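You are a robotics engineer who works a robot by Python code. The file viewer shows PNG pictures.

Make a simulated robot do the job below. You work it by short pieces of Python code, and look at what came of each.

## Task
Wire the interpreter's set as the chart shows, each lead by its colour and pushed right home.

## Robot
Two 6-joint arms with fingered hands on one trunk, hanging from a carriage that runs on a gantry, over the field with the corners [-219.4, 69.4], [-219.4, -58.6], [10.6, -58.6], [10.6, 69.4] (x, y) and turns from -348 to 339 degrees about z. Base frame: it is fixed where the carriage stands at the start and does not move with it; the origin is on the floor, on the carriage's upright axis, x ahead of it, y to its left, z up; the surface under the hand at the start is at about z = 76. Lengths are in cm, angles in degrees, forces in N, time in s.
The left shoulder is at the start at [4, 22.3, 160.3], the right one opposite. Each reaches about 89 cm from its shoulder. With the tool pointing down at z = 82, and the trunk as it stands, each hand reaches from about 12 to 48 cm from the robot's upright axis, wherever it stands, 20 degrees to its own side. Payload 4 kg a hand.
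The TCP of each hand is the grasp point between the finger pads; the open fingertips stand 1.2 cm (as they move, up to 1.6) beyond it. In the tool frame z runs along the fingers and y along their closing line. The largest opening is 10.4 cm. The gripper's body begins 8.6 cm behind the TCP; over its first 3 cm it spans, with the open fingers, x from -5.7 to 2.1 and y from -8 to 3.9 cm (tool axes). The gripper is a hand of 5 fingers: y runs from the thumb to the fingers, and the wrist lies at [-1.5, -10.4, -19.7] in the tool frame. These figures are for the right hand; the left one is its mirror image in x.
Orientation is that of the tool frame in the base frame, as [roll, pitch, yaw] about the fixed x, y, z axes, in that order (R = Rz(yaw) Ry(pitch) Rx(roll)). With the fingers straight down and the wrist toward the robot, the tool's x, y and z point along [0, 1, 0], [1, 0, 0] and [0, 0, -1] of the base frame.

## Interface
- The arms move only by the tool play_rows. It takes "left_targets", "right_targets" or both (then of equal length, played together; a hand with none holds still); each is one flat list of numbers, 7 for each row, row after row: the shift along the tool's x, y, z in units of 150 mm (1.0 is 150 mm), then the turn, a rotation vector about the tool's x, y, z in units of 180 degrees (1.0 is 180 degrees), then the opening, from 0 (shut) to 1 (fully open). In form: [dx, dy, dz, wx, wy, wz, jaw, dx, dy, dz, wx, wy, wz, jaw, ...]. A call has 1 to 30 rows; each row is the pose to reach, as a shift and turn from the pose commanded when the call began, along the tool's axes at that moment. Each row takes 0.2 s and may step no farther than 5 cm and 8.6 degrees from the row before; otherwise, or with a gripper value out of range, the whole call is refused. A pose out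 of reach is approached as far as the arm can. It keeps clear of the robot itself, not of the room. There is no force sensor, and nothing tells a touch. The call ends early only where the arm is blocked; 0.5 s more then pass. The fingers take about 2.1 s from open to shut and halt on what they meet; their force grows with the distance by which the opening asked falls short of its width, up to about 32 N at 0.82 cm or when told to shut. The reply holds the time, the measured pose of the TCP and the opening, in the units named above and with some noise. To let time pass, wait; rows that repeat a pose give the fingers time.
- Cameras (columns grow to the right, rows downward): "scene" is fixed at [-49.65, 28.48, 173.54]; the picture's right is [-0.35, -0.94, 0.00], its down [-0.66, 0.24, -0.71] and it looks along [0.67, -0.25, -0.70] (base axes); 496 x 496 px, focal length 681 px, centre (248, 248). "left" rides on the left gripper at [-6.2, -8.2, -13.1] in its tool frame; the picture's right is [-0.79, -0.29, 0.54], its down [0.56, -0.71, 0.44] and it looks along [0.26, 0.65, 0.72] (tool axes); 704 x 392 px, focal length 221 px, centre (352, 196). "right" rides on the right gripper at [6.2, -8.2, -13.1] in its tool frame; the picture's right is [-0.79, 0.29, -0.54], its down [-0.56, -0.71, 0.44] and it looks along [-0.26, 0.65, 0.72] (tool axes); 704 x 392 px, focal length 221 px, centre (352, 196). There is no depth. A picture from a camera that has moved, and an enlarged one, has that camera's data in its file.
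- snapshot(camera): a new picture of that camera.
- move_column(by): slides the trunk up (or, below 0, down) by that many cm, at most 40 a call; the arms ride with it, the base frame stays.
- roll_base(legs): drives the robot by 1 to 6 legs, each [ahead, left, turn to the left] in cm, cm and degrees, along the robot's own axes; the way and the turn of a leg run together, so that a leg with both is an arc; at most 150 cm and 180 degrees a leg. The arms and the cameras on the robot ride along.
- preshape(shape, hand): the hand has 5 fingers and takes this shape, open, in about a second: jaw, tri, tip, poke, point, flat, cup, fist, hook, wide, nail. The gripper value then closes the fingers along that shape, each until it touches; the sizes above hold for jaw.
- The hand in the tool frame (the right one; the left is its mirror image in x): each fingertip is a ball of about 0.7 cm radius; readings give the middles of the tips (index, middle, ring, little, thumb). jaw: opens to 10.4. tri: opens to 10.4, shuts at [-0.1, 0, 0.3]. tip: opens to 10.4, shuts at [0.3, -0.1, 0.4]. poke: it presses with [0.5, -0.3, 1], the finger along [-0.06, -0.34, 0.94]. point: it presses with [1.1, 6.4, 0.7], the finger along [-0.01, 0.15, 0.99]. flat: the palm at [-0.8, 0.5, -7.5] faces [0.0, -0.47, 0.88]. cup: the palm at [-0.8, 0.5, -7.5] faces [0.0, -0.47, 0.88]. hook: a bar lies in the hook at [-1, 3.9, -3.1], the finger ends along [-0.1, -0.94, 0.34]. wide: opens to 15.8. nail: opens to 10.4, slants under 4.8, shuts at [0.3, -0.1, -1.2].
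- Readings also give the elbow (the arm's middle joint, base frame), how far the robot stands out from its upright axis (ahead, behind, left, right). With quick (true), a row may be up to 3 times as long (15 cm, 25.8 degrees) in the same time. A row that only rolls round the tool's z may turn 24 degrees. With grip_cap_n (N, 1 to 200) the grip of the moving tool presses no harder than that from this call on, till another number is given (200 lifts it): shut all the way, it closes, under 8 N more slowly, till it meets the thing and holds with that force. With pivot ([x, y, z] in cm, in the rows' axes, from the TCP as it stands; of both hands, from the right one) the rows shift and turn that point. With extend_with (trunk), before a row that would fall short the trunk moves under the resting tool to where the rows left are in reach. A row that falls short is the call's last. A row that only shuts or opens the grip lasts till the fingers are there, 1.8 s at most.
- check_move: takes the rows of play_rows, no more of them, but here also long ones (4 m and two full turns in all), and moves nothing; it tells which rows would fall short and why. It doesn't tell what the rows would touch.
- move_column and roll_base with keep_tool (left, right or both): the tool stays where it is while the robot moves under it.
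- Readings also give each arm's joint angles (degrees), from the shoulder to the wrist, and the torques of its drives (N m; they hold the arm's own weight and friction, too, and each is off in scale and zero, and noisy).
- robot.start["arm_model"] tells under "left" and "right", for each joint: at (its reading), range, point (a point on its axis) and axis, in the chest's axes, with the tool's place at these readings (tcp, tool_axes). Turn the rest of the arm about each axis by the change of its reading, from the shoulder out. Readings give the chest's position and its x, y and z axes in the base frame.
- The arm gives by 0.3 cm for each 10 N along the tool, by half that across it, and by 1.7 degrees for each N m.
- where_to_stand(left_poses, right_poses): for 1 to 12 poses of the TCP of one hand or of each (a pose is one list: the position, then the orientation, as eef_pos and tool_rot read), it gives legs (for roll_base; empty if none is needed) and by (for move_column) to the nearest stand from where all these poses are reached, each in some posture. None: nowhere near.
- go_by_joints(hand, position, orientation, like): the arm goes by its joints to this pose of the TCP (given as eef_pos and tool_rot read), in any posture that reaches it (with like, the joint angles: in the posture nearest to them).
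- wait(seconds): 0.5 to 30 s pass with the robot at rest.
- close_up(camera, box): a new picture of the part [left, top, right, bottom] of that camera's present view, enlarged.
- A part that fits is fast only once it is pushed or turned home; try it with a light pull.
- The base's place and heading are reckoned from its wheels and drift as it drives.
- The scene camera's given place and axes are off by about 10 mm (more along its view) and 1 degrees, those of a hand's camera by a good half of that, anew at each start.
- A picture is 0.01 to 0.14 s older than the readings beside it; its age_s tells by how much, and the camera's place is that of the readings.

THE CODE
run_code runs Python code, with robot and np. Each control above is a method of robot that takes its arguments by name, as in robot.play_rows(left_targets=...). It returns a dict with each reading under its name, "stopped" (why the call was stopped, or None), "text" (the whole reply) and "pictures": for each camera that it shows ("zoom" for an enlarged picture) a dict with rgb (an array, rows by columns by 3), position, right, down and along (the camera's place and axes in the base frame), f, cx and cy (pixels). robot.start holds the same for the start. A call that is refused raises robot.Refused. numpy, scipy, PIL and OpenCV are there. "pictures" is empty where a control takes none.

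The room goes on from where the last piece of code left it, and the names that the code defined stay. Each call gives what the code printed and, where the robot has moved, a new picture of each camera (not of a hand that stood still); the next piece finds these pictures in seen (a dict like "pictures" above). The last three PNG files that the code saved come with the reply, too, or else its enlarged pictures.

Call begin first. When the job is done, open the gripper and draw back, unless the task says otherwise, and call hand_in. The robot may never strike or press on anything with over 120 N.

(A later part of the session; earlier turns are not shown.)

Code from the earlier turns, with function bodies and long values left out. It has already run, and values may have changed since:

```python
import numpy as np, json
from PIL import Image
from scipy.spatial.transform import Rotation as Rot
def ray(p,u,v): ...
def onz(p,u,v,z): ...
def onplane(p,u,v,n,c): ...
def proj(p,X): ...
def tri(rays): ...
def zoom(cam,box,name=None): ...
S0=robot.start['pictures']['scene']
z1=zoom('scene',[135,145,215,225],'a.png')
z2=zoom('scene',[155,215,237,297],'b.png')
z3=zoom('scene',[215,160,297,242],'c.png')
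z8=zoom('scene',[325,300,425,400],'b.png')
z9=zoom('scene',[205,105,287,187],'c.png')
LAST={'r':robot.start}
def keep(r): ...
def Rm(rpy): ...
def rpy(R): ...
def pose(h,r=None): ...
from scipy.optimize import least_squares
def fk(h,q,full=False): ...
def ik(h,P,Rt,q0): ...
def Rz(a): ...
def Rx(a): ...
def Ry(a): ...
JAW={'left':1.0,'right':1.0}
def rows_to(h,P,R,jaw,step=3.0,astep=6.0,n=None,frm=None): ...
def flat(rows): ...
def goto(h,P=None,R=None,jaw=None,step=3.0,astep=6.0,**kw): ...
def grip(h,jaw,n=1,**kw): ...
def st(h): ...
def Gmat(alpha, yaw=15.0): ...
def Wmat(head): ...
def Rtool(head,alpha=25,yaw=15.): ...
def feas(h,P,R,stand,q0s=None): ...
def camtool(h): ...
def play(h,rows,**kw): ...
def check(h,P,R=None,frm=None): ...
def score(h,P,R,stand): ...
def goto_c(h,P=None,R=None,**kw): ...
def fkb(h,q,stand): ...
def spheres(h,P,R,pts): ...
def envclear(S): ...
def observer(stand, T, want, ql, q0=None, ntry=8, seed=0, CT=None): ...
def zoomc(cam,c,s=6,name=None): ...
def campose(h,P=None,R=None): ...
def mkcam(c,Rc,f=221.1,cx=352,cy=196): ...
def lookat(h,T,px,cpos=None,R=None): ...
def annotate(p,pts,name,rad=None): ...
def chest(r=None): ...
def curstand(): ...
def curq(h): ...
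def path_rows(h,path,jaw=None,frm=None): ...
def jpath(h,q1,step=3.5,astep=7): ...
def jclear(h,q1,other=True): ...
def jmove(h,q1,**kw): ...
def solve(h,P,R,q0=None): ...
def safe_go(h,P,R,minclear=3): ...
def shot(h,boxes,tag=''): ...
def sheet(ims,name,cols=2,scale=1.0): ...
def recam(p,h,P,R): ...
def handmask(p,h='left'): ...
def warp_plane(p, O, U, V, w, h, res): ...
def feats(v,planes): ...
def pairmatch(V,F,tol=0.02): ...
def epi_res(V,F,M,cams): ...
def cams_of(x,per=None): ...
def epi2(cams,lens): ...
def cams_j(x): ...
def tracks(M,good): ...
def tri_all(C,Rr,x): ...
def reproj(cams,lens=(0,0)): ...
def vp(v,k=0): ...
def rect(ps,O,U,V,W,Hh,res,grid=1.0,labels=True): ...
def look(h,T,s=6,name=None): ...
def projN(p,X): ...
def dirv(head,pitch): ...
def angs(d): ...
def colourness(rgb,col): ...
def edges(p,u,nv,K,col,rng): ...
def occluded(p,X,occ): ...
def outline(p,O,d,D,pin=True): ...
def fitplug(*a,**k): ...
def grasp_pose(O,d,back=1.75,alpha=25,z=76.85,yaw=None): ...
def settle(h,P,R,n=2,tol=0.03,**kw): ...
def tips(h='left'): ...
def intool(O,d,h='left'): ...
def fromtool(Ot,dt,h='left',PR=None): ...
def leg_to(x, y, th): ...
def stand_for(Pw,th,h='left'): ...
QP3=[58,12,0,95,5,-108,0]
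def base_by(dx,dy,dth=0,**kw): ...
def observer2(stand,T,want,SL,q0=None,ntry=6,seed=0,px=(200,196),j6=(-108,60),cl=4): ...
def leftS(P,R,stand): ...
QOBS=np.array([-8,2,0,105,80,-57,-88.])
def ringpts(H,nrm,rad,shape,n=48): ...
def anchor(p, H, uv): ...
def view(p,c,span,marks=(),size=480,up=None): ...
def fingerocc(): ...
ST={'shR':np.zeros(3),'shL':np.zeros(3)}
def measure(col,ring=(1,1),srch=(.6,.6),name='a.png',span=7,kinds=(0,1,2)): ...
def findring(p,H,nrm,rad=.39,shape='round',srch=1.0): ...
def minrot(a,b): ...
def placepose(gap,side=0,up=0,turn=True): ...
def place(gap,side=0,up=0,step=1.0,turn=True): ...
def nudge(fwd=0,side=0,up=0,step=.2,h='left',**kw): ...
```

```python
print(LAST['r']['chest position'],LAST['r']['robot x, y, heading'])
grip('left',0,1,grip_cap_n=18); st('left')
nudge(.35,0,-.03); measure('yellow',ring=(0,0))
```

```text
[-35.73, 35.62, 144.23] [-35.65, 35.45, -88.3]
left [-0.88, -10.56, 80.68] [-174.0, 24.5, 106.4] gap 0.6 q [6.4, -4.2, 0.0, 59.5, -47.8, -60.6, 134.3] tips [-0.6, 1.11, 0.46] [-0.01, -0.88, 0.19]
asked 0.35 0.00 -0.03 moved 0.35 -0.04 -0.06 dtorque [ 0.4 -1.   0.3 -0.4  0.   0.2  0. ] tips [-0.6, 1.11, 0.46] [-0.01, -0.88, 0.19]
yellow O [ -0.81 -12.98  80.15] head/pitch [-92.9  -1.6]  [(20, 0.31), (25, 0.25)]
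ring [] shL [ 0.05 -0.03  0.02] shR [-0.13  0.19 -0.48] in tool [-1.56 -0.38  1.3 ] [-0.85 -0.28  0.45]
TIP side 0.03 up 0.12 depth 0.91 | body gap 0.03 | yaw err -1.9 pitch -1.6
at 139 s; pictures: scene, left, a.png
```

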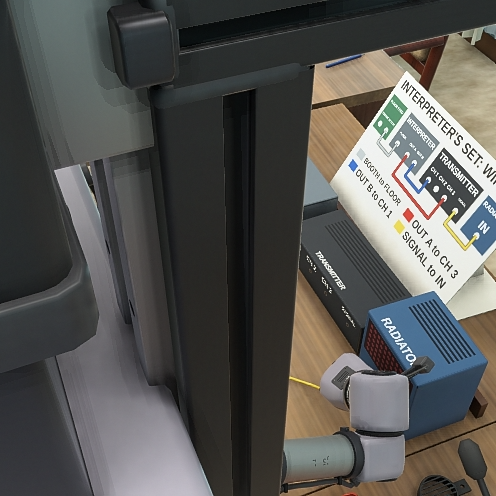

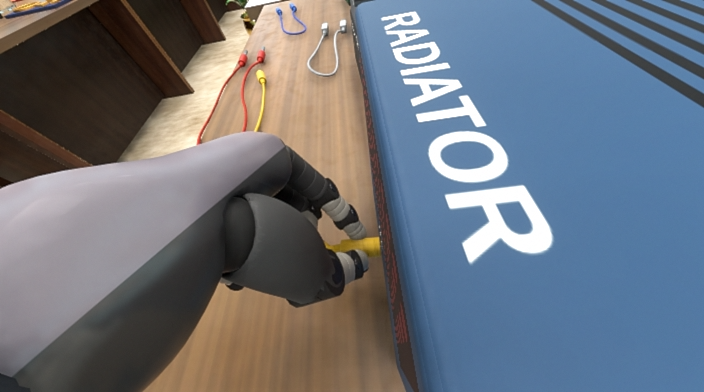

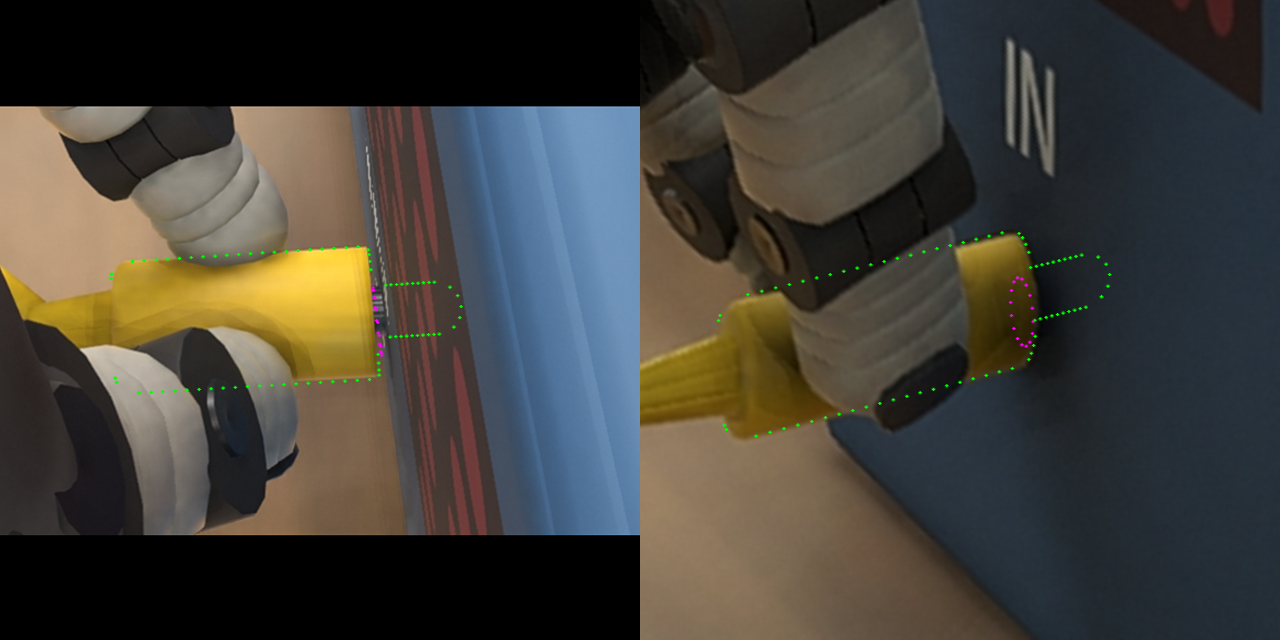

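```python
def peek(col=None,name='a.png',span=5,c=None):
    H=ST['H'];c=H-1.0*ST['n'] if c is None else c;ims=[]
    for i,h in enumerate(('left','right')):
        key='sh'+h[0].upper();p=look(h,c-ST[key],6);p['position']=p['position']+ST[key]
        ims.append(view(p,c,span,size=560,up=[0,0,1] if i else None))
    if name: sheet(ims,name)
    return ims
nudge(.2); a=peek(name=None); nudge(.2); b=peek(name=None); sheet(a+b,'a.png')
```

```text
asked 0.20 0.00 0.00 moved 0.03 -0.01 -0.08 dtorque [ 0.9  0.5  0.3  0.1 -0.1  0.2  0. ] tips [-0.6, 1.11, 0.46] [-0.01, -0.88, 0.19]
asked 0.20 0.00 0.00 moved 0.02 0.01 -0.01 dtorque [ 0.8  0.2 -0.2  1.2 -0.1  0.3 -0. ] tips [-0.6, 1.11, 0.46] [-0.01, -0.88, 0.19]
at 140 s; pictures: scene, a.png
```

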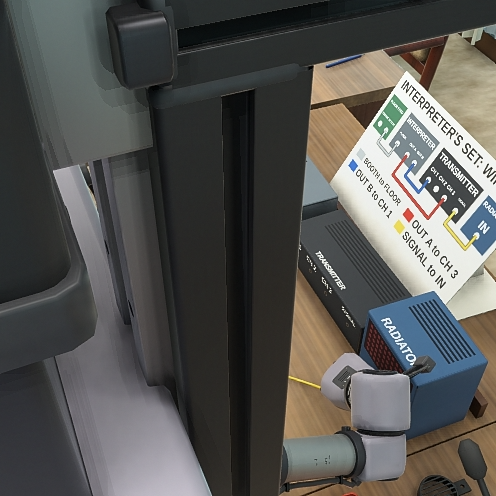

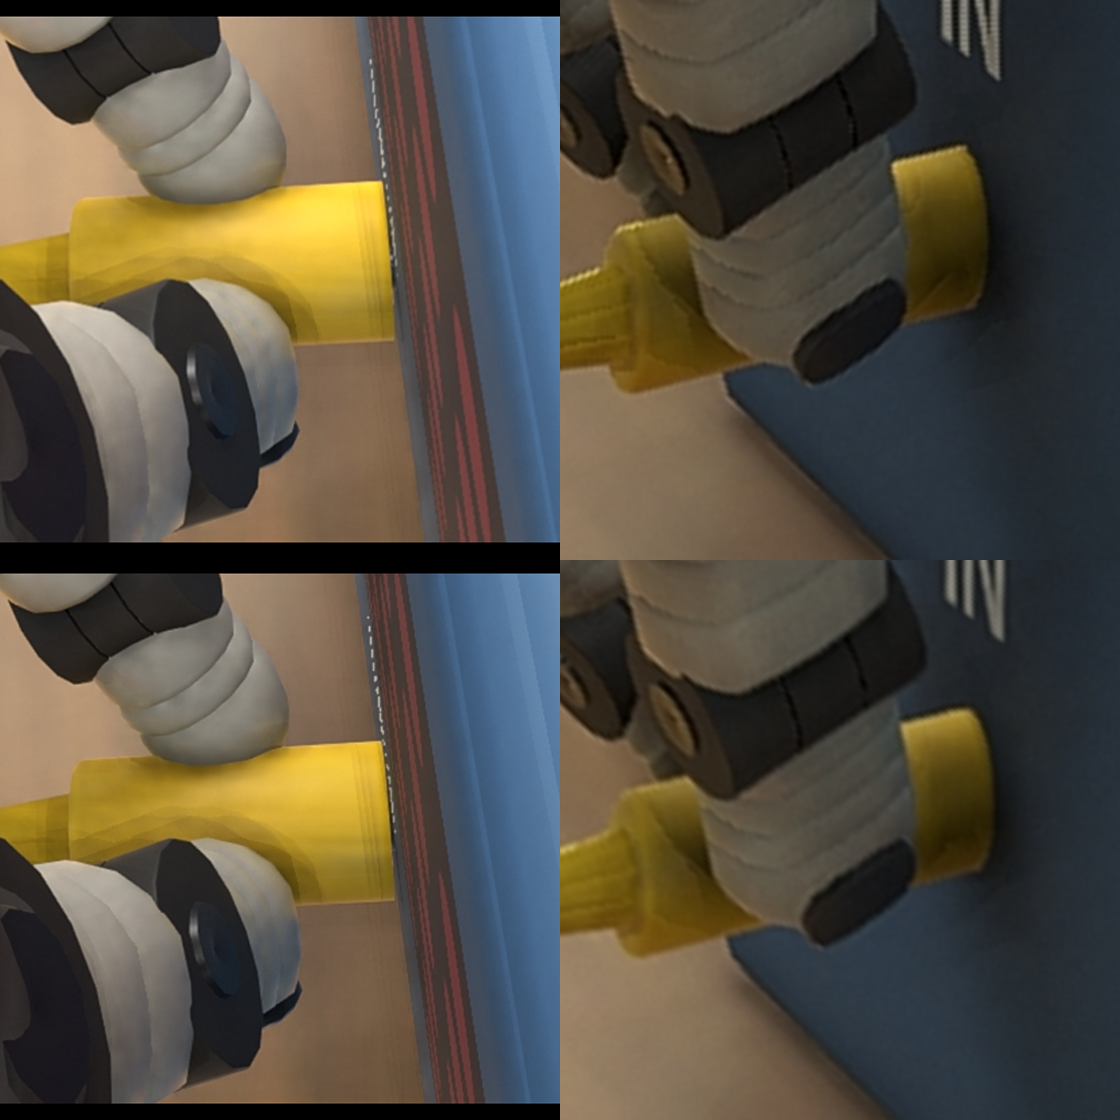

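```python
nudge(-.9,0,-.2); a=peek(name=None); nudge(-.3); b=peek(name=None); nudge(.25)
grip('left',.28,2); c=peek(name=None); sheet(a+b+c,'a.png',cols=2,scale=.75)
```

```text
asked -0.90 0.00 -0.20 moved -0.19 -0.08 0.03 dtorque [-5.9  1.   0.1 -2.8  0.4 -1.8 -0. ] tips [-0.6, 1.11, 0.46] [-0.06, -0.92, 0.17]
asked -0.30 0.00 0.00 moved -0.15 -0.00 0.05 dtorque [-1.8 -0.4 -0.1 -0.6  0.1 -0.7 -0.2] tips [-0.54, 1.04, 0.41] [-0.26, -1.1, 0.25]
asked 0.25 0.00 0.00 moved 0.13 0.05 0.02 dtorque [ 1.8 -1.4  0.1  0.1 -0.   0.6  0.1] tips [-0.59, 0.98, 0.51] [-0.11, -1.15, 0.34]
at 145 s; pictures: scene, left, a.png
```

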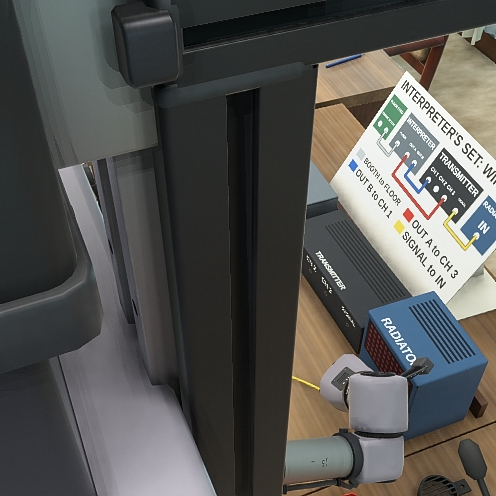

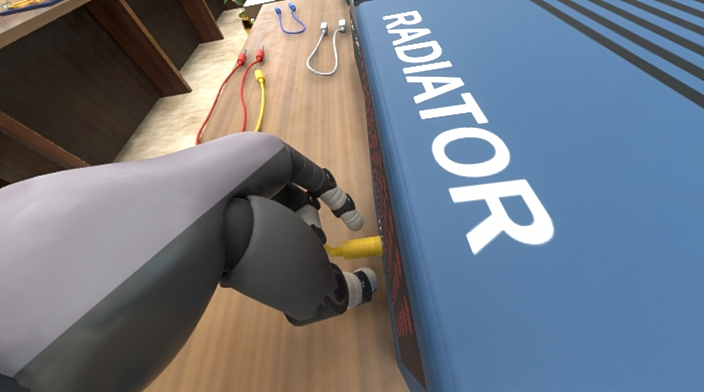

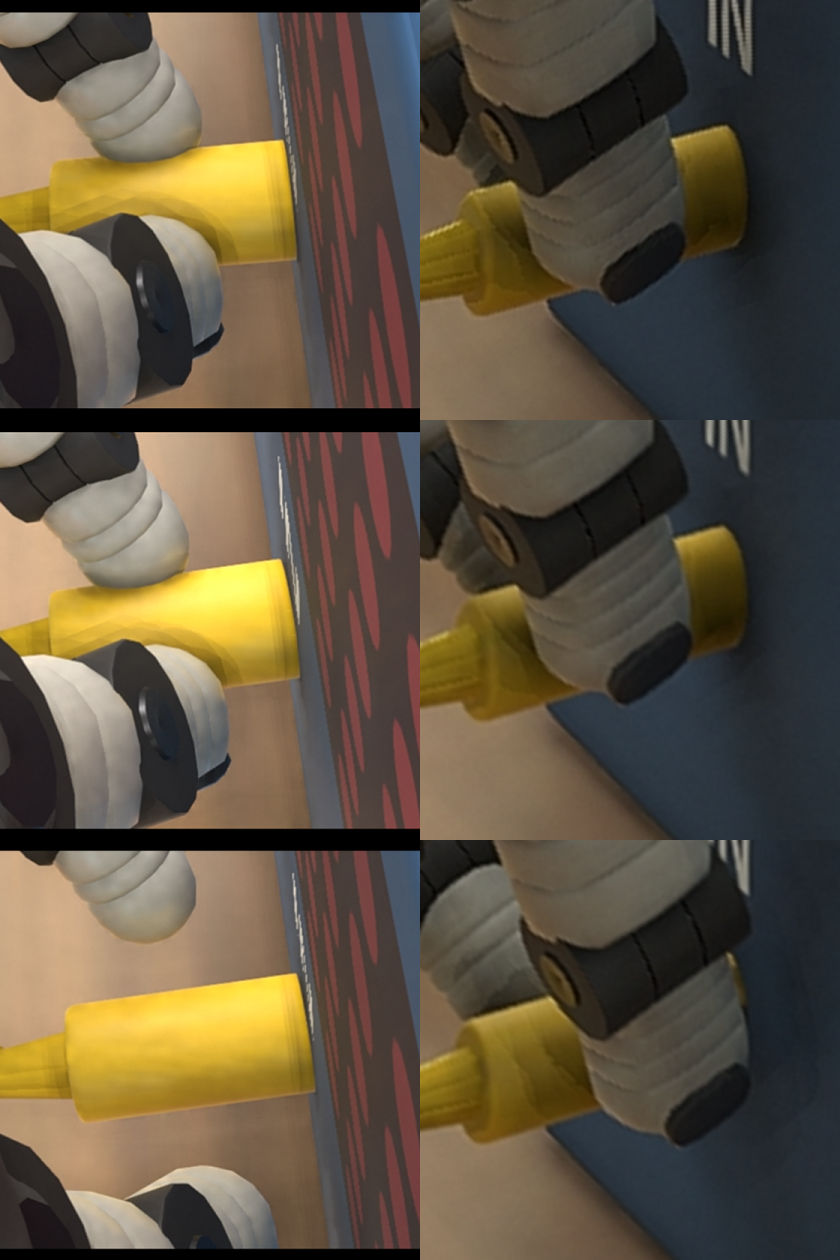

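```python
P,R=pose('left'); goto_c('left',P+[0,.8,3],R,step=1); goto_c('left',P+[0,5,10],R,step=2)
a=look('right',ST['H']+[0,3,0],4); 
goto_c('left',P+[14,8,12],R,step=3)
QM=np.array([5,8,0,125,80,-80,-80.])
jmove('right',QM); print(jclear('right',QP3)); jmove('right',QP3)
keep(robot.wait(seconds=.5))
pl=[recam(robot.snapshot(camera='left')['pictures']['left'],'left',*pose('left'))]+[look('left',[36,2,76.7],3)]
sheet([a['rgb'],rect(pl,[15,13,76.7],[1,0,0],[0,-1,0],35,19.5,0.05)],'a.png')
```

```text
(np.float64(10.1), np.float64(34.6))
at 155 s; pictures: scene, right, left, a.png
```

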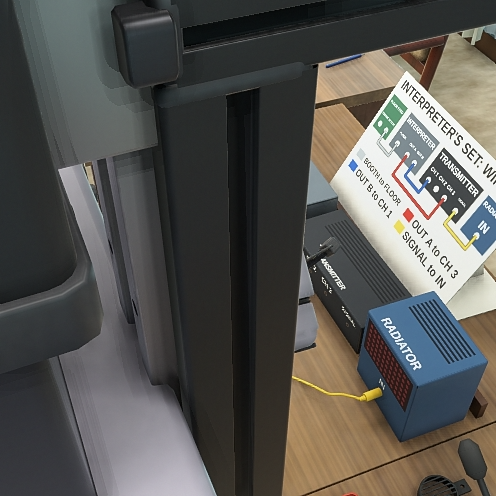

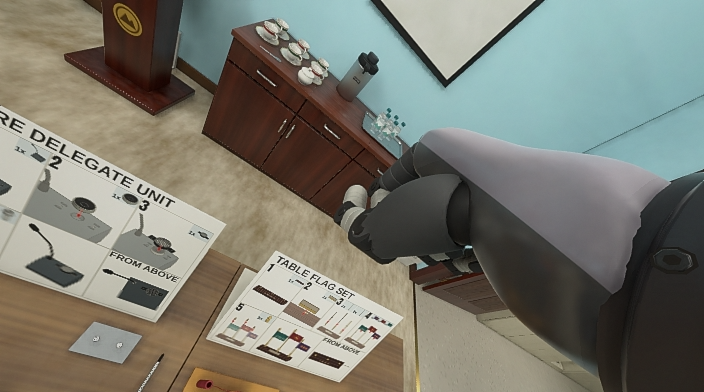

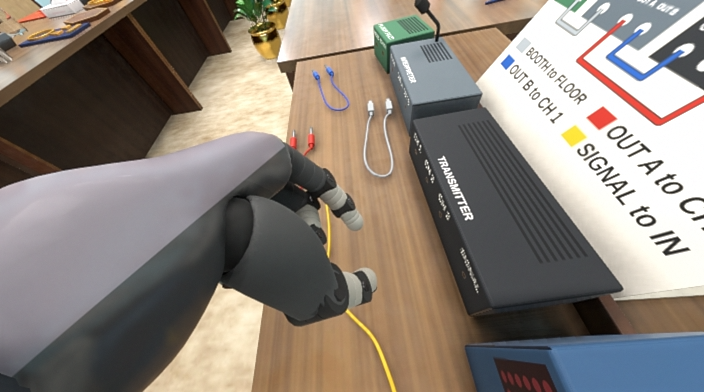

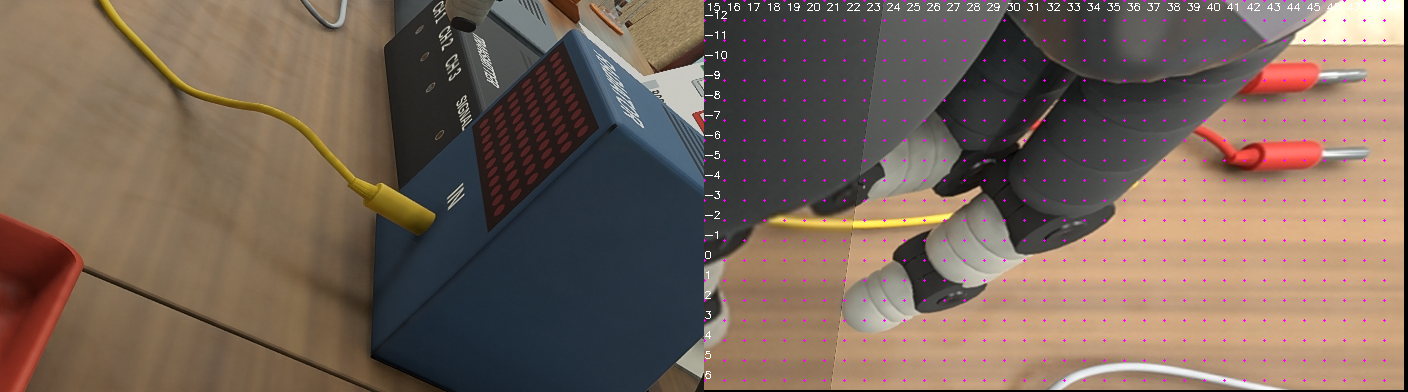

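```python
def arc_stands(leg,S,n=25):
    out=[]
    for t in np.linspace(0,1,n):
        a=np.radians(leg[2]*t);V=np.eye(2) if abs(a)<1e-6 else np.array([[np.sin(a),-(1-np.cos(a))],[1-np.cos(a),np.sin(a)]])/a
        d=Rz(S[2])[:2,:2]@V@(np.array(leg[:2])*t);out.append((S[0]+d[0],S[1]+d[1],S[2]+leg[2]*t,S[3]))
    return out
def base_to(x,y,th,minclear=3,go=True):
    leg=leg_to(x,y,th);Ss=arc_stands(leg,curstand())
    cl={h:round(min(envclear(spheres(h,*fkb(h,curq(h),s))) for s in Ss),1) for h in ('left','right')}
    tp=np.array([fkb('left',curq('left'),s)[0] for s in Ss]);mx=max(s[0] for s in Ss)
    print('clear',cl,'max x',round(mx,1),'tcp path',tp[::6,:2].round(0).tolist())
    if not go: return
    if min(cl.values())<minclear or mx>10.5: print('NOT MOVED');return None
    r=keep(robot.roll_base(legs=[leg]))
    if r['stopped']: print('STOPPED',r['stopped'])
    print('stand',np.round(curstand(),1)); return r
goto_c('left',[3,2,90],pose('left')[1]); st('left')
r=base_to(-5,-24,-15); st('left')
```

```text
left [3.08, 2.23, 89.91] [-173.4, 24.9, 106.5] gap 2.96 q [-18.6, 0.2, 0.0, 102.6, -37.5, -72.5, 119.7] tips [-0.74, 2.04, 0.39] [0.05, -2.33, 0.28]
clear {'left': np.float64(7.5), 'right': np.float64(14.6)} max x -5.0 tcp path [[3.0, 2.0], [11.0, -2.0], [21.0, -3.0], [30.0, -1.0], [38.0, 4.0]]
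stand [ -5.1 -23.7 -14.8 144.2]
left [37.84, 4.08, 89.87] [-173.4, 25.0, -180.0] gap 2.96 q [-18.6, 0.1, 0.0, 102.5, -37.6, -72.4, 119.7] tips [-0.74, 2.04, 0.39] [0.05, -2.33, 0.28]
at 161 s; pictures: scene, right, left
```

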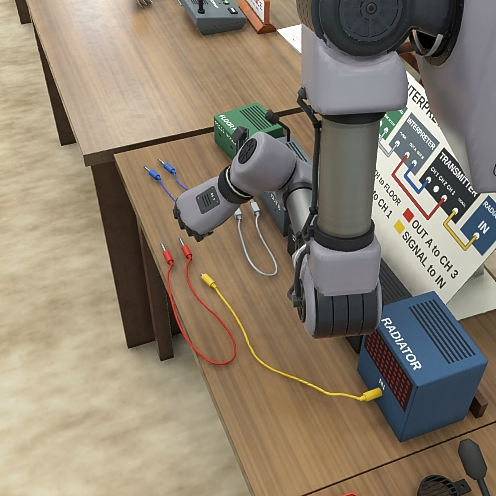

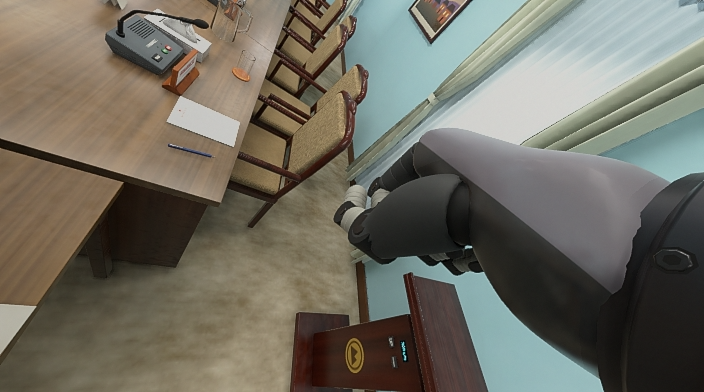

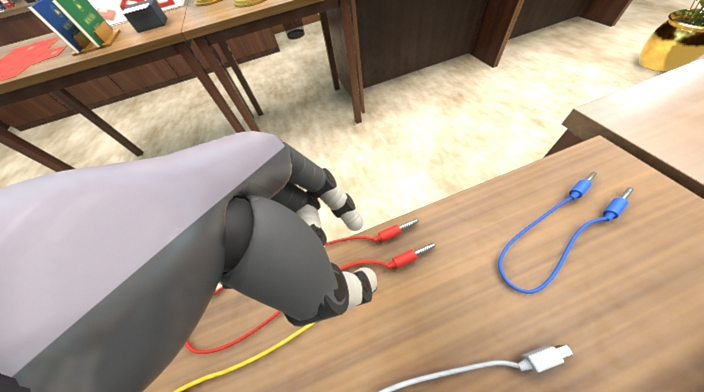

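```python
obs=[(z9,(268,385),[60,-14.5,80]),(z3,(297,194),[51.5,-14.5,79.95]),(z3,(364,301),[45.5,-14.5,79.95]),(z8,(272,454),[-0.87,-13.03,80]),
(z2,(151,139),np.array([45.13,5.37,76.7])+2.9*dirv(2.2,0)),(z2,(409,148),np.array([43.6,-2.28,76.7])+.85*dirv(-10.5,0)),(z9,(205,378),[66.1,-14.1,76.1]),(z1,(146,87),None)]
obs=obs[:-1]
R0s=np.c_[S0['right'],S0['down'],S0['along']]
def scam(p,x): 
    d=mkcam(np.array(S0['position'])+x[:3],R0s@Rot.from_rotvec(np.radians(x[3:])).as_matrix(),p['f'],p['cx'],p['cy']); d['rgb']=p['rgb']; return d
s=least_squares(lambda x:np.r_[np.concatenate([(proj(scam(p,x),X)-uv)/2 for p,uv,X in obs]),x/[1.5,1.5,1.5,1,1,1]],np.zeros(6),loss='soft_l1'); XS=s.x; print(XS,s.fun.round(1))
def scene(T=None,s=6,name=None):
    if T is None: return scam(robot.snapshot(camera='scene')['pictures']['scene'],XS)
    return scam(zoomc('scene',proj(scam(S0,XS),T),s,name),XS)
sc=scene(); O=onz(sc,205.5,277,76.7); d=O-onz(sc,214,286,76.7); d/=np.linalg.norm(d); print(O,angs(d))
p=scene(O); O,d,_,_=fitplug([p],'yellow',O,d,z=76.7,pitch=0,name='a.png',rngs=(.6,.35,.2,.1,.05))
```

```text
[-0.58 -0.18 -0.22 -0.33  0.42  0.83] [ 1.1  0.2  0.7  0.4  0.6  0.1 -0.1 -0.4 -0.2  0.2 -0.7  0.2 -1.4 -1.1 -0.4 -0.1 -0.1 -0.3  0.4  0.8]
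[35.89  4.09 76.7 ] (np.float64(15.124266780613343), np.float64(2.8079841650700164e-13))
yellow O [36.07  4.31 76.7 ] head/pitch [17.4  0. ]  [(52, 0.21)]
at 161 s; pictures: a.png
```

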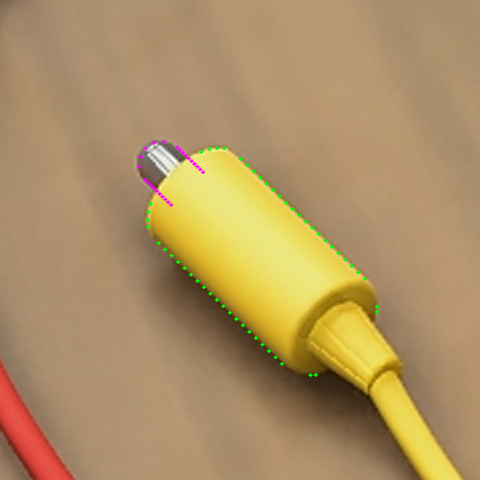

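```python
P,R=grasp_pose(O,d,z=76.95)
for Sd in [curstand(),(-5,-24,-15,138),(0,-28,-5,138),(2,-32,0,138),(5,-32,-5,138)]:
    q,e,SL=leftS(P,R,Sd); print(np.round(Sd),q.round(0),round(e,2),round(envclear(SL[[0,1,4]+list(range(6,16))]),1),round(envclear(spheres('right',*fkb('right',curq('right'),Sd))),1))
```

```text
[ -5. -24. -15. 144.] [ -8.  -4.   0.  68. -44. -75. 160.] 0.0 4.5 18.2
[ -5 -24 -15 138] [-12.  -5.   0.  84. -43. -84. 152.] 0.0 4.5 12.7
[  0 -28  -5 138] [-15.  -8.   0.  86. -48. -77. 145.] 0.0 4.3 12.3
[  2 -32   0 138] [-15.  -5.   0.  86. -46. -74. 141.] 0.0 4.0 12.8
[  5 -32  -5 138] [-23.  -3.   0.  92. -43. -75. 146.] 0.0 4.5 14.3
at 161 s; pictures: none, as the robot has not moved
```

```python
def shift(v,step=.5,h='left',**kw):
    P,R=pose(h);n_=max(1,int(np.ceil(np.linalg.norm(v)/step)));dl=R.T@np.array(v,float)/15
    r=play(h,[list(dl*k/n_)+[0,0,0,JAW[h]] for k in range(1,n_+1)],**kw);print('shift asked',np.round(v,2),'moved',(pose(h)[0]-P).round(2));return r
def approach(col,O,d,back=1.75,alpha=25,zc=76.7):
    grip('left',0.24,2)
    P,R=grasp_pose(O,d,back,alpha,z=76.95)
    r=safe_go('left',P+[0,0,3],R,minclear=-3)
    if r is None: return None
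    keep(robot.wait(seconds=.5))
    p=look('left',O-d,4); O,d,_,_=fitplug([p],col,O,d,z=zc,pitch=0,occ=fingerocc(),rngs=(.7,.35,.2,.1,.05))
    P,R=grasp_pose(O,d,back,alpha,z=76.95)
    goto_c('left',P+[0,0,.9],R,step=.8); keep(robot.wait(seconds=.5))
    p=look('left',O-1.2*d,4,'b.png'); O,d,_,_=fitplug([p],col,O,d,z=zc,pitch=0,occ=fingerocc(),name='a.png')
    P,R=grasp_pose(O,d,back,alpha,z=76.95); print('to go',(P-pose('left')[0]).round(2),np.degrees(Rot.from_matrix(R@pose('left')[1].T).as_rotvec()).round(1)); st('left')
    return O,d,P,R
def closeon(col,O,d,P,R,cap=12,lift=3,zc=76.7):
    grip('left',0.21,1)
    shift(P-pose('left')[0],.4); print('tips',tips())
    p1=look('left',O-1.2*d,4); o1=fitplug([p1],col,O,d,z=zc,pitch=0,occ=fingerocc())
    grip('left',0.0,2,grip_cap_n=cap); st('left')
    Ot,dt=intool(o1[0],o1[1])
    shift([0,0,lift],.6); st('left'); O,d=fromtool(Ot,dt)
    p2=look('left',O-1.2*d,4); o=fitplug([p2],col,O,d,prior=[.2,.2,.2,10,5,1,1,1,1],occ=fingerocc()); Ot2,dt2=intool(o[0],o[1]); print('in tool',Ot,dt,'->',Ot2,dt2)
    sheet([p1['rgb'],p2['rgb']],'a.png'); ST['Ot'],ST['dt']=Ot2,dt2
keep(robot.move_column(by=-5))
A=approach('yellow',O,d)
```

```text
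yellow O [36.14  4.48 76.7 ] head/pitch [17.6  0. ]  [(37, 0.26)]
yellow O [36.14  4.3  76.7 ] head/pitch [17.5  0. ]  [(40, 0.4)]
to go [ 0.02  0.01 -0.92] [ 0.   0.4 -0.2]
left [34.0, 3.63, 78.05] [-174.0, 24.7, -148.4] gap 2.63 q [-11.4, -5.3, 0.0, 83.3, -43.7, -83.4, 152.5] tips [-0.7, 1.8, 0.4] [0.0, -1.98, 0.32]
at 168 s; pictures: scene, right, left, b.png, a.png
```

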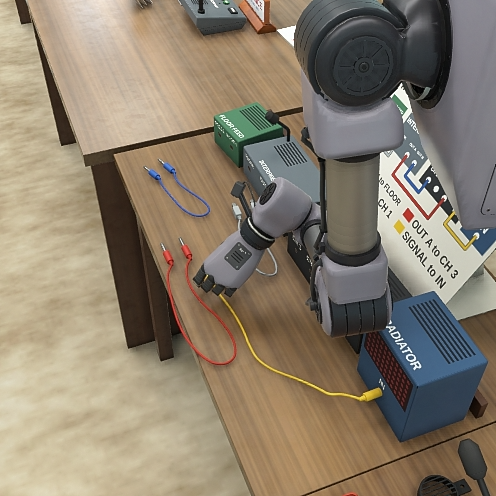

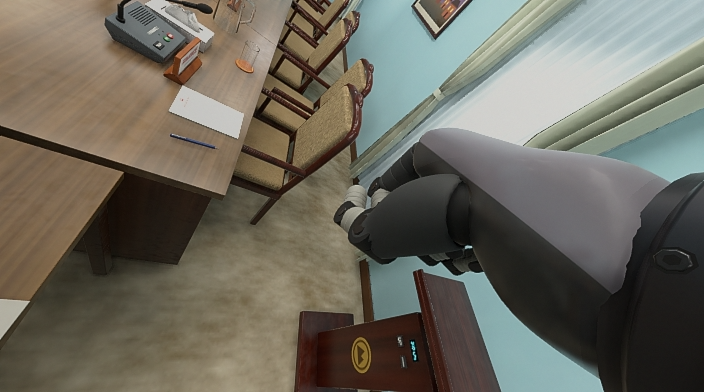

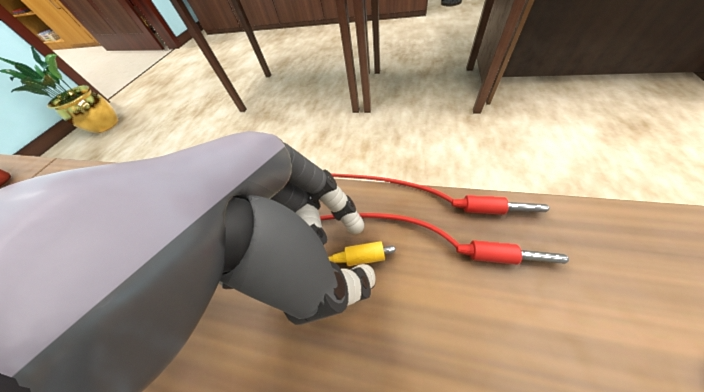

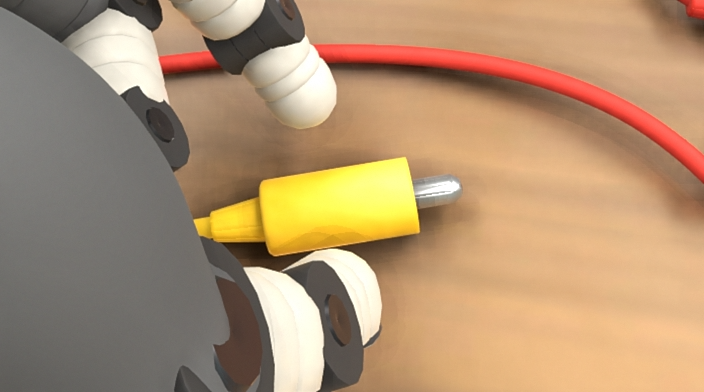

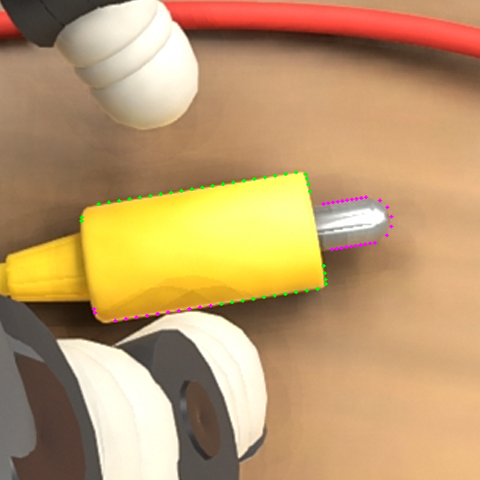

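```python
closeon('yellow',*A)
```

```text
shift asked [ 0.02  0.01 -0.92] moved [ 0.12  0.02 -1.01]
tips (array([34.03,  5.46, 76.8 ]), array([35.14,  2.07, 76.94]))
yellow O [36.26  4.29 76.7 ] head/pitch [17.1  0. ]  [(43, 0.42)]
left [34.13, 3.64, 77.02] [-174.0, 24.7, -148.4] gap 1.19 q [-10.9, -5.2, 0.0, 81.0, -43.7, -82.1, 153.7] tips [-0.55, 0.98, 0.42] [0.06, -1.27, 0.18]
shift asked [0 0 3] moved [-0.06 -0.04  3.  ]
left [34.07, 3.6, 80.02] [-174.0, 24.7, -148.4] gap 1.16 q [-12.1, -5.7, 0.0, 87.9, -43.8, -86.1, 149.8] tips [-0.55, 0.98, 0.42] [0.06, -1.27, 0.18]
yellow O [36.16  4.17 79.4 ] head/pitch [14.6 -1.5]  [(29, 0.2)]
in tool [-1.82 -0.44  1.24] [-0.88 -0.21  0.43] -> [-1.63 -0.46  1.49] [-0.86 -0.25  0.45]
at 172 s; pictures: scene, left, a.png
```

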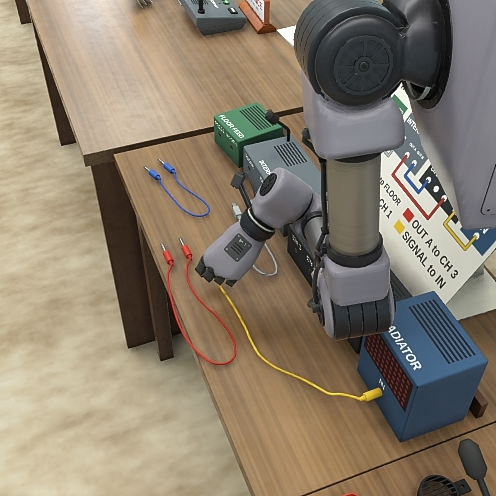

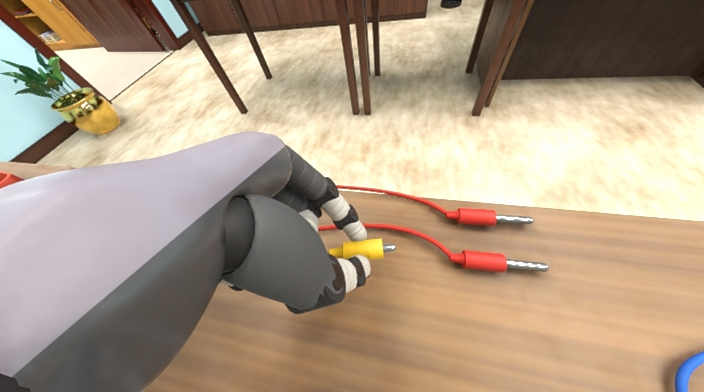

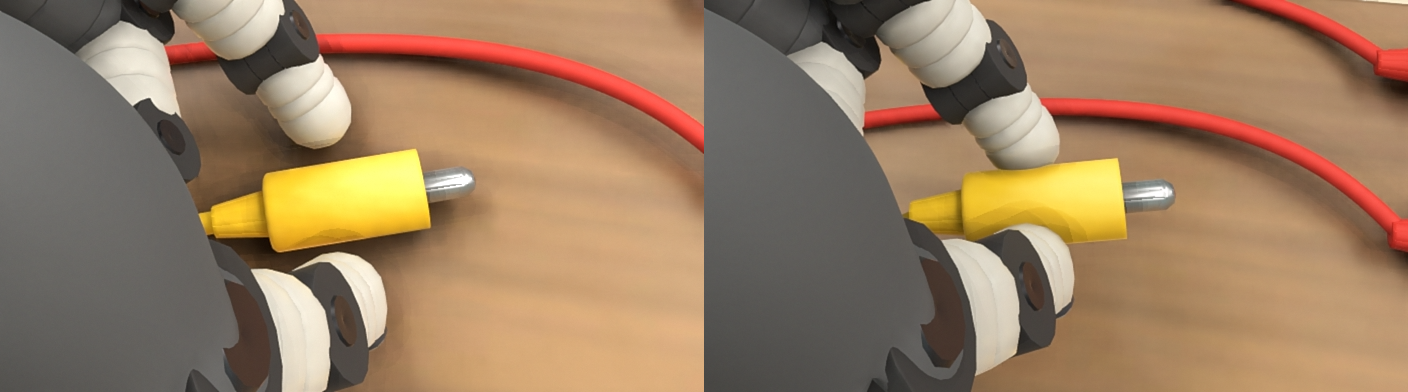

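```python
YAW=15
P,R=pose('left'); goto_c('left',P+[-3,-1,1],Rz(-20)@R,step=1.5,astep=4); st('left')
keep(robot.move_column(by=5))
tg=stand_for([15,-2],-88); print(tg); base_to(*tg,go=False)
for Sd in [(-21.6,33.8,-88,144),(-18,42,-95,138),(-12,48,-105,134)]:
    q,e,SL=leftS(np.array([13.2,-11,80.6]),Rtool(-88,25,YAW),Sd); print(np.round(Sd),q.round(0),round(e,2))
    qo=observer2(Sd,[13,-13,80],np.array([-15,4,90]),SL,q0=QOBS,ntry=2,cl=4.5)
```

```text
left [31.07, 2.7, 81.14] [-173.9, 24.7, -168.2] gap 1.16 q [-23.8, -7.5, 0.0, 98.0, -47.7, -71.8, 134.8] tips [-0.55, 0.98, 0.42] [0.06, -1.27, 0.18]
(np.float64(-20.8385283010986), np.float64(24.824181053880384), -88)
clear {'left': np.float64(7.1), 'right': np.float64(14.3)} max x -4.9 tcp path [[31.0, 3.0], [28.0, -1.0], [24.0, -2.0], [19.0, -3.0], [15.0, -2.0]]
[-22.  34. -88. 144.] [  5.  -5.   0.  62. -47. -62. 134.] 0.0
obs q [-16.  -3.   0.  91.  88. -61. -86.] cam [-32.  13.  93.] px 296 211 env 3.1 arm 17.7 cost 57.9
[-18  42 -95 138] [ 11.  -3.   0.  66. -42. -74. 132.] 0.0
obs q [  -7.   -7.    0.   99.   94.  -67. -131.] cam [-29.  10.  90.] px 191 202 env 4.4 arm 14.2 cost 10.6
[ -12   48 -105  134] [ 15.   0.   0.  69. -38. -84. 134.] 0.0
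obs q [   9.   -7.    0.   87.   93.  -75. -124.] cam [-31.  10.  90.] px 188 203 env 4.4 arm 16.3 cost 11.9
at 175 s; pictures: scene, right, left
```

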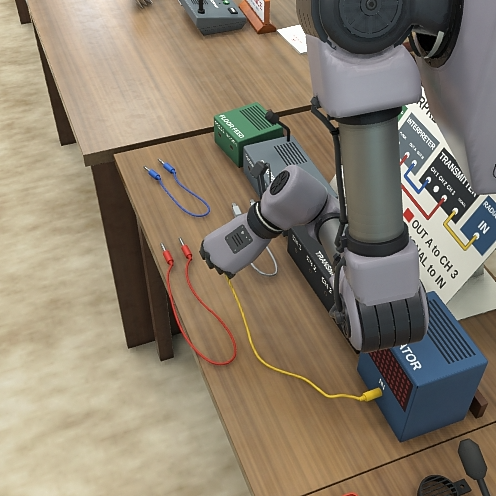

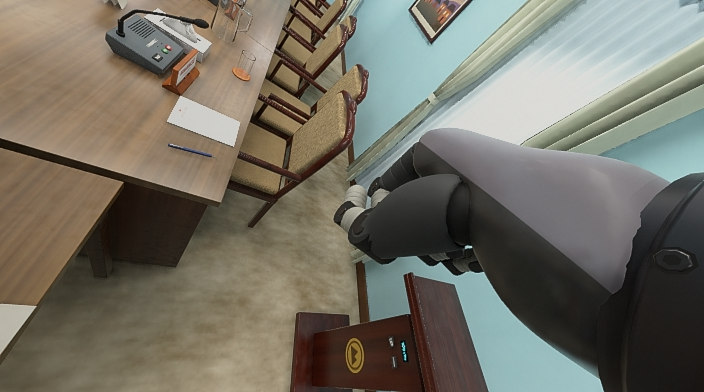

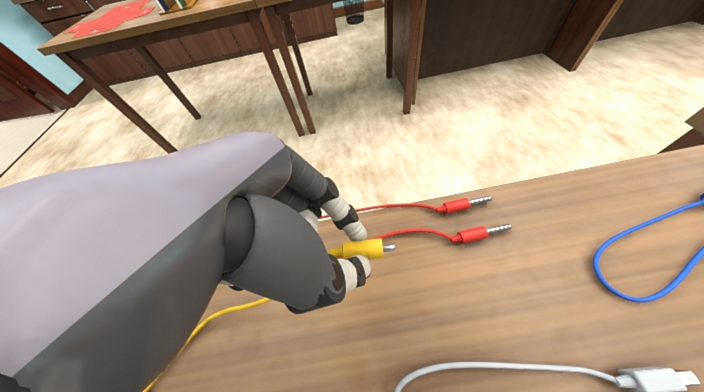

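```python
base_to(*tg)
def base_keep(x,y,th,z=None):
    r=keep(robot.roll_base(legs=[leg_to(x,y,th)],keep_tool='left'))
    if r['stopped']: print('STOPPED',r['stopped'])
    if z is not None:
        r=keep(robot.move_column(by=float(z-curstand()[3]),keep_tool='left'))
        if r['stopped']: print('STOPPED',r['stopped'])
    print('stand',np.round(curstand(),1)); st('left')
base_keep(-18,42,-95,138)
QO2=np.array([-7,-6,0,99,94,-67,-131.]); QM2=np.array([8,4,0,125,90,-80,-115.])
print(jclear('right',QM2))
if jclear('right',QM2)[0]>3: 
    jmove('right',QM2); print(jclear('right',QO2))
    if jclear('right',QO2)[0]>3: jmove('right',QO2)
st('right')
a=look('right',[13,-4,80],3,'a.png')
```

```text
clear {'left': np.float64(7.1), 'right': np.float64(14.3)} max x -4.9 tcp path [[31.0, 3.0], [28.0, -1.0], [24.0, -2.0], [19.0, -3.0], [15.0, -2.0]]
stand [-21.2  25.5 -88.3 144. ]
stand [-17.9  42.  -95.  138.2]
left [14.4, -1.44, 86.09] [-174.2, 24.7, 118.4] gap 0.99 q [-2.0, -5.8, 0.0, 91.0, -44.7, -88.4, 131.2] tips [-0.55, 0.98, 0.42] [-0.08, -1.29, 0.25]
(np.float64(10.5), np.float64(23.4))
(np.float64(4.2), np.float64(15.1))
right [-19.54, -1.98, 95.91] [114.1, 37.9, 53.4] gap 0.04 q [-6.8, -5.9, 0.0, 98.6, 94.5, -67.4, -131.1] tips [0.65, -0.5, -5.74] [2.03, 1.78, -1.94]
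at 191 s; pictures: scene, right, left, a.png
```

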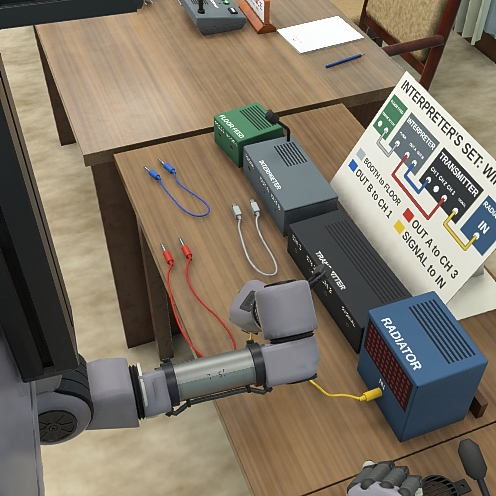

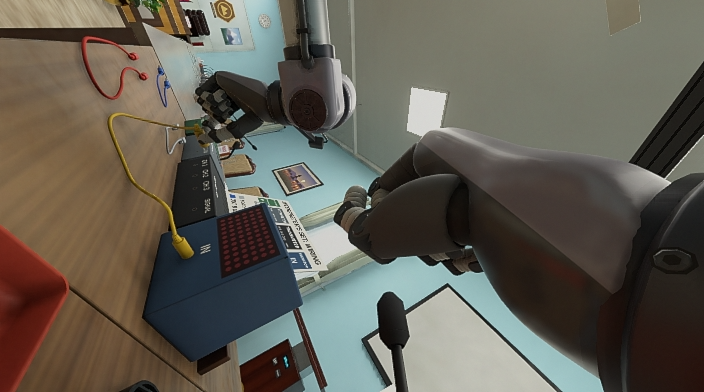

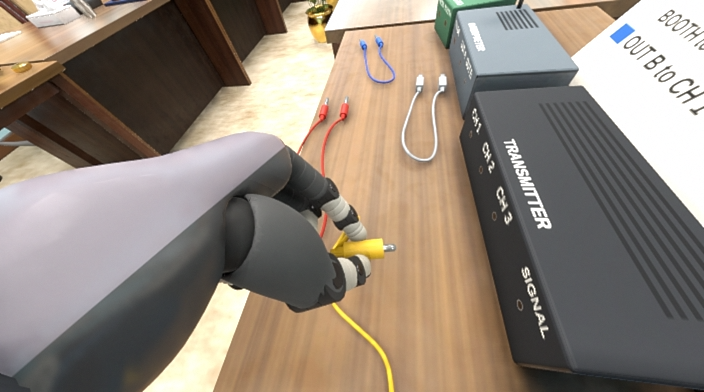

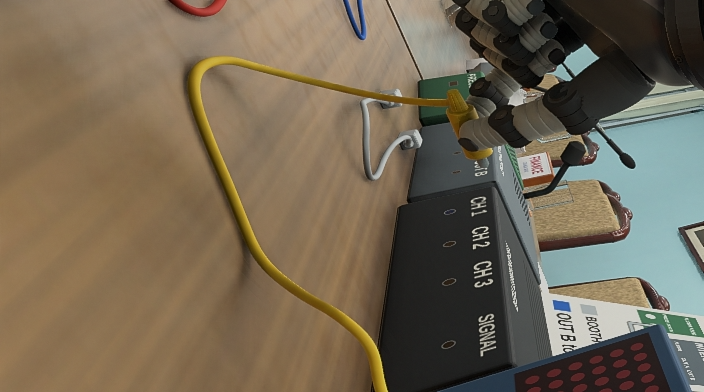

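```python
def sockL(H,nrm,rad,shape='round',srch=1.0,s=6):
    p=look('left',H,s); uv,sc=findring(p,np.array(H,float),nrm,rad,shape,srch); X=onz(p,*uv,80.0); return X,sc,view(p,X,5,[(projN(p,ringpts(X,nrm,rad if shape=='round' else 0,shape,16)),(255,0,255))],size=320)
pl=recam(robot.snapshot(camera='left')['pictures']['left'],'left',*pose('left'))
nT=dirv(-88,0); out=[]
for uv,rad in (((519,305),.36),((494,216),.39),((481,169),.39),((471,133),.39)):
    X,sc,im=sockL(onz(pl,*uv,80),nT,rad,srch=.6); out.append((X,im)); print(X,sc)
Xs=np.array([o[0] for o in out]); print('face slope',np.degrees(np.arctan(np.polyfit(Xs[:,0],Xs[:,1],1)[0])))
sheet([o[1] for o in out],'b.png',cols=4)
def setsock(H,nrm,rad,shape='round'):
    ST.update(H=np.array(H,float),n=nrm,rad=rad,shape=shape,shL=np.zeros(3))
    p=look('right',H,6); uv,s=findring(p,ST['H'],nrm,rad,shape,srch=1.6); p,sh=anchor(p,ST['H'],uv); ST['shR']=sh; print('right ring',round(float(s),1),sh)
    Image.fromarray(view(p,ST['H'],8,[(projN(p,ringpts(ST['H'],nrm,rad if shape=='round' else 0,shape,16)),(255,0,255))],up=[0,0,1])).save('c.png')
setsock(Xs[0],nT,.36)
```

```text
[ 13.13 -14.45  80.  ] 17.191504
[ 21.09 -14.17  80.  ] 14.932289
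[ 27.06 -13.95  80.  ] 14.319043
[ 33.03 -13.74  80.  ] 12.784856
face slope 2.0447850286809124
right ring 11.5 [-0.2  -0.18 -0.45]
at 191 s; pictures: b.png, c.png
```

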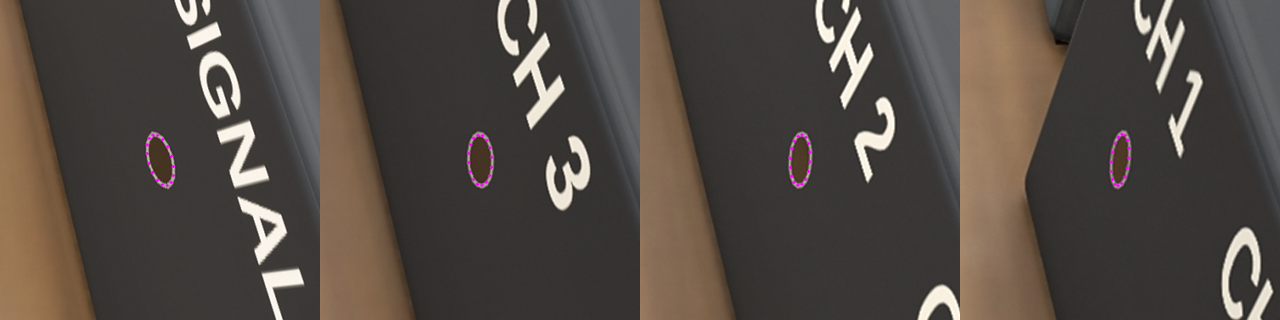

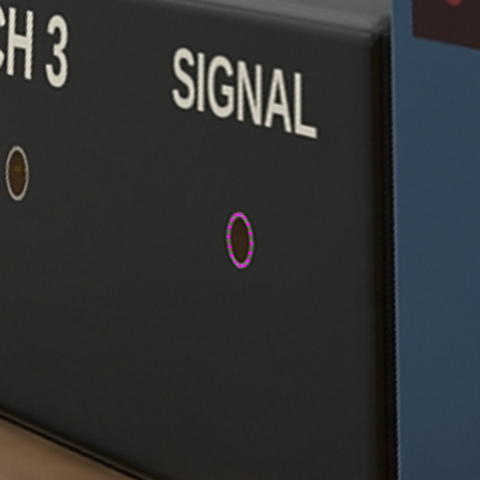

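```python
place(5,0,1.5,step=1.5); place(.95+1.3,step=.7); measure('yellow')
```

```text
pose err [-0.   -0.    0.09]
pose err [ 0.13 -0.06  0.  ]
yellow O [ 13.02 -12.23  80.14] head/pitch [-87.3   0.7]  [(32, 1.23), (25, 0.26)]
ring [11.7, 11.7] shL [-0.1   0.06 -0.05] shR [-0.21 -0.2  -0.42] in tool [-1.76 -0.54  1.36] [-0.87 -0.23  0.44]
TIP side -0.02 up 0.15 depth -1.27 | body gap 2.22 | yaw err 0.7 pitch 0.7
at 194 s; pictures: scene, left, a.png
```

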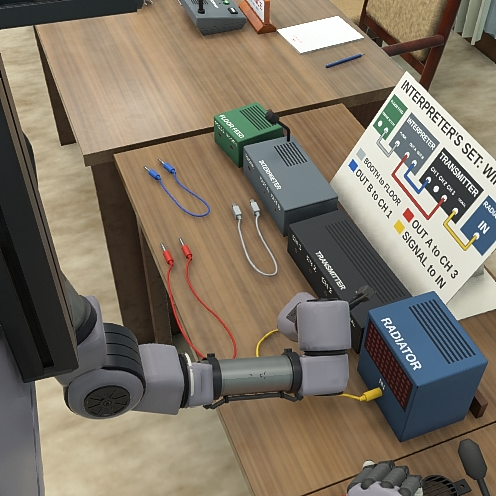

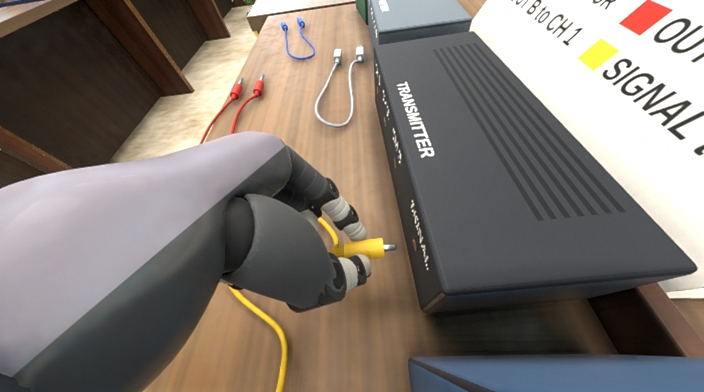

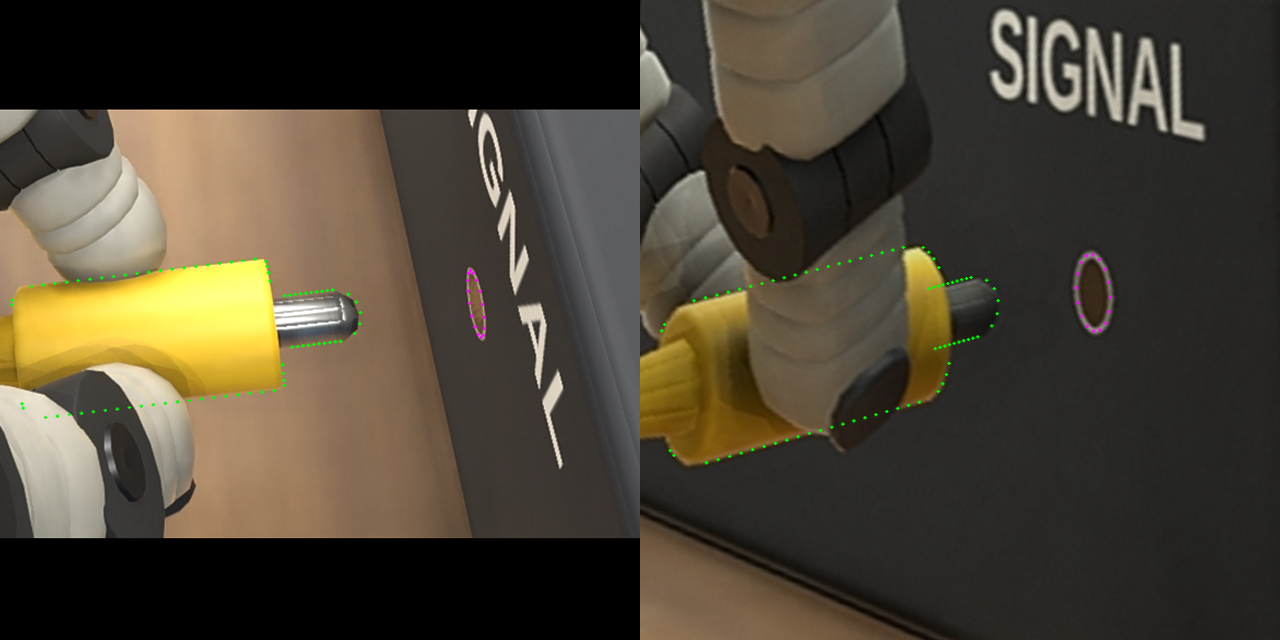

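```python
nudge(.95,0.02,-.13,step=.3); measure('yellow',srch=(.25,.15))
```

```text
asked 0.95 0.02 -0.13 moved 0.74 -0.17 -0.12 dtorque [ 1.1  1.   0.2 -0.   0.  -0.1  0. ] tips [-0.55, 0.98, 0.42] [-0.08, -1.29, 0.25]
yellow O [ 13.02 -13.19  79.98] head/pitch [-87.5   0.9]  [(28, 0.39), (26, 0.3)]
ring [7.1, 11.5] shL [ 0.   -0.18  0.02] shR [-0.2  -0.2  -0.41] in tool [-1.74 -0.49  1.44] [-0.87 -0.24  0.44]
TIP side -0.05 up -0.00 depth -0.31 | body gap 1.26 | yaw err 0.5 pitch 0.9
at 196 s; pictures: scene, left, a.png
```

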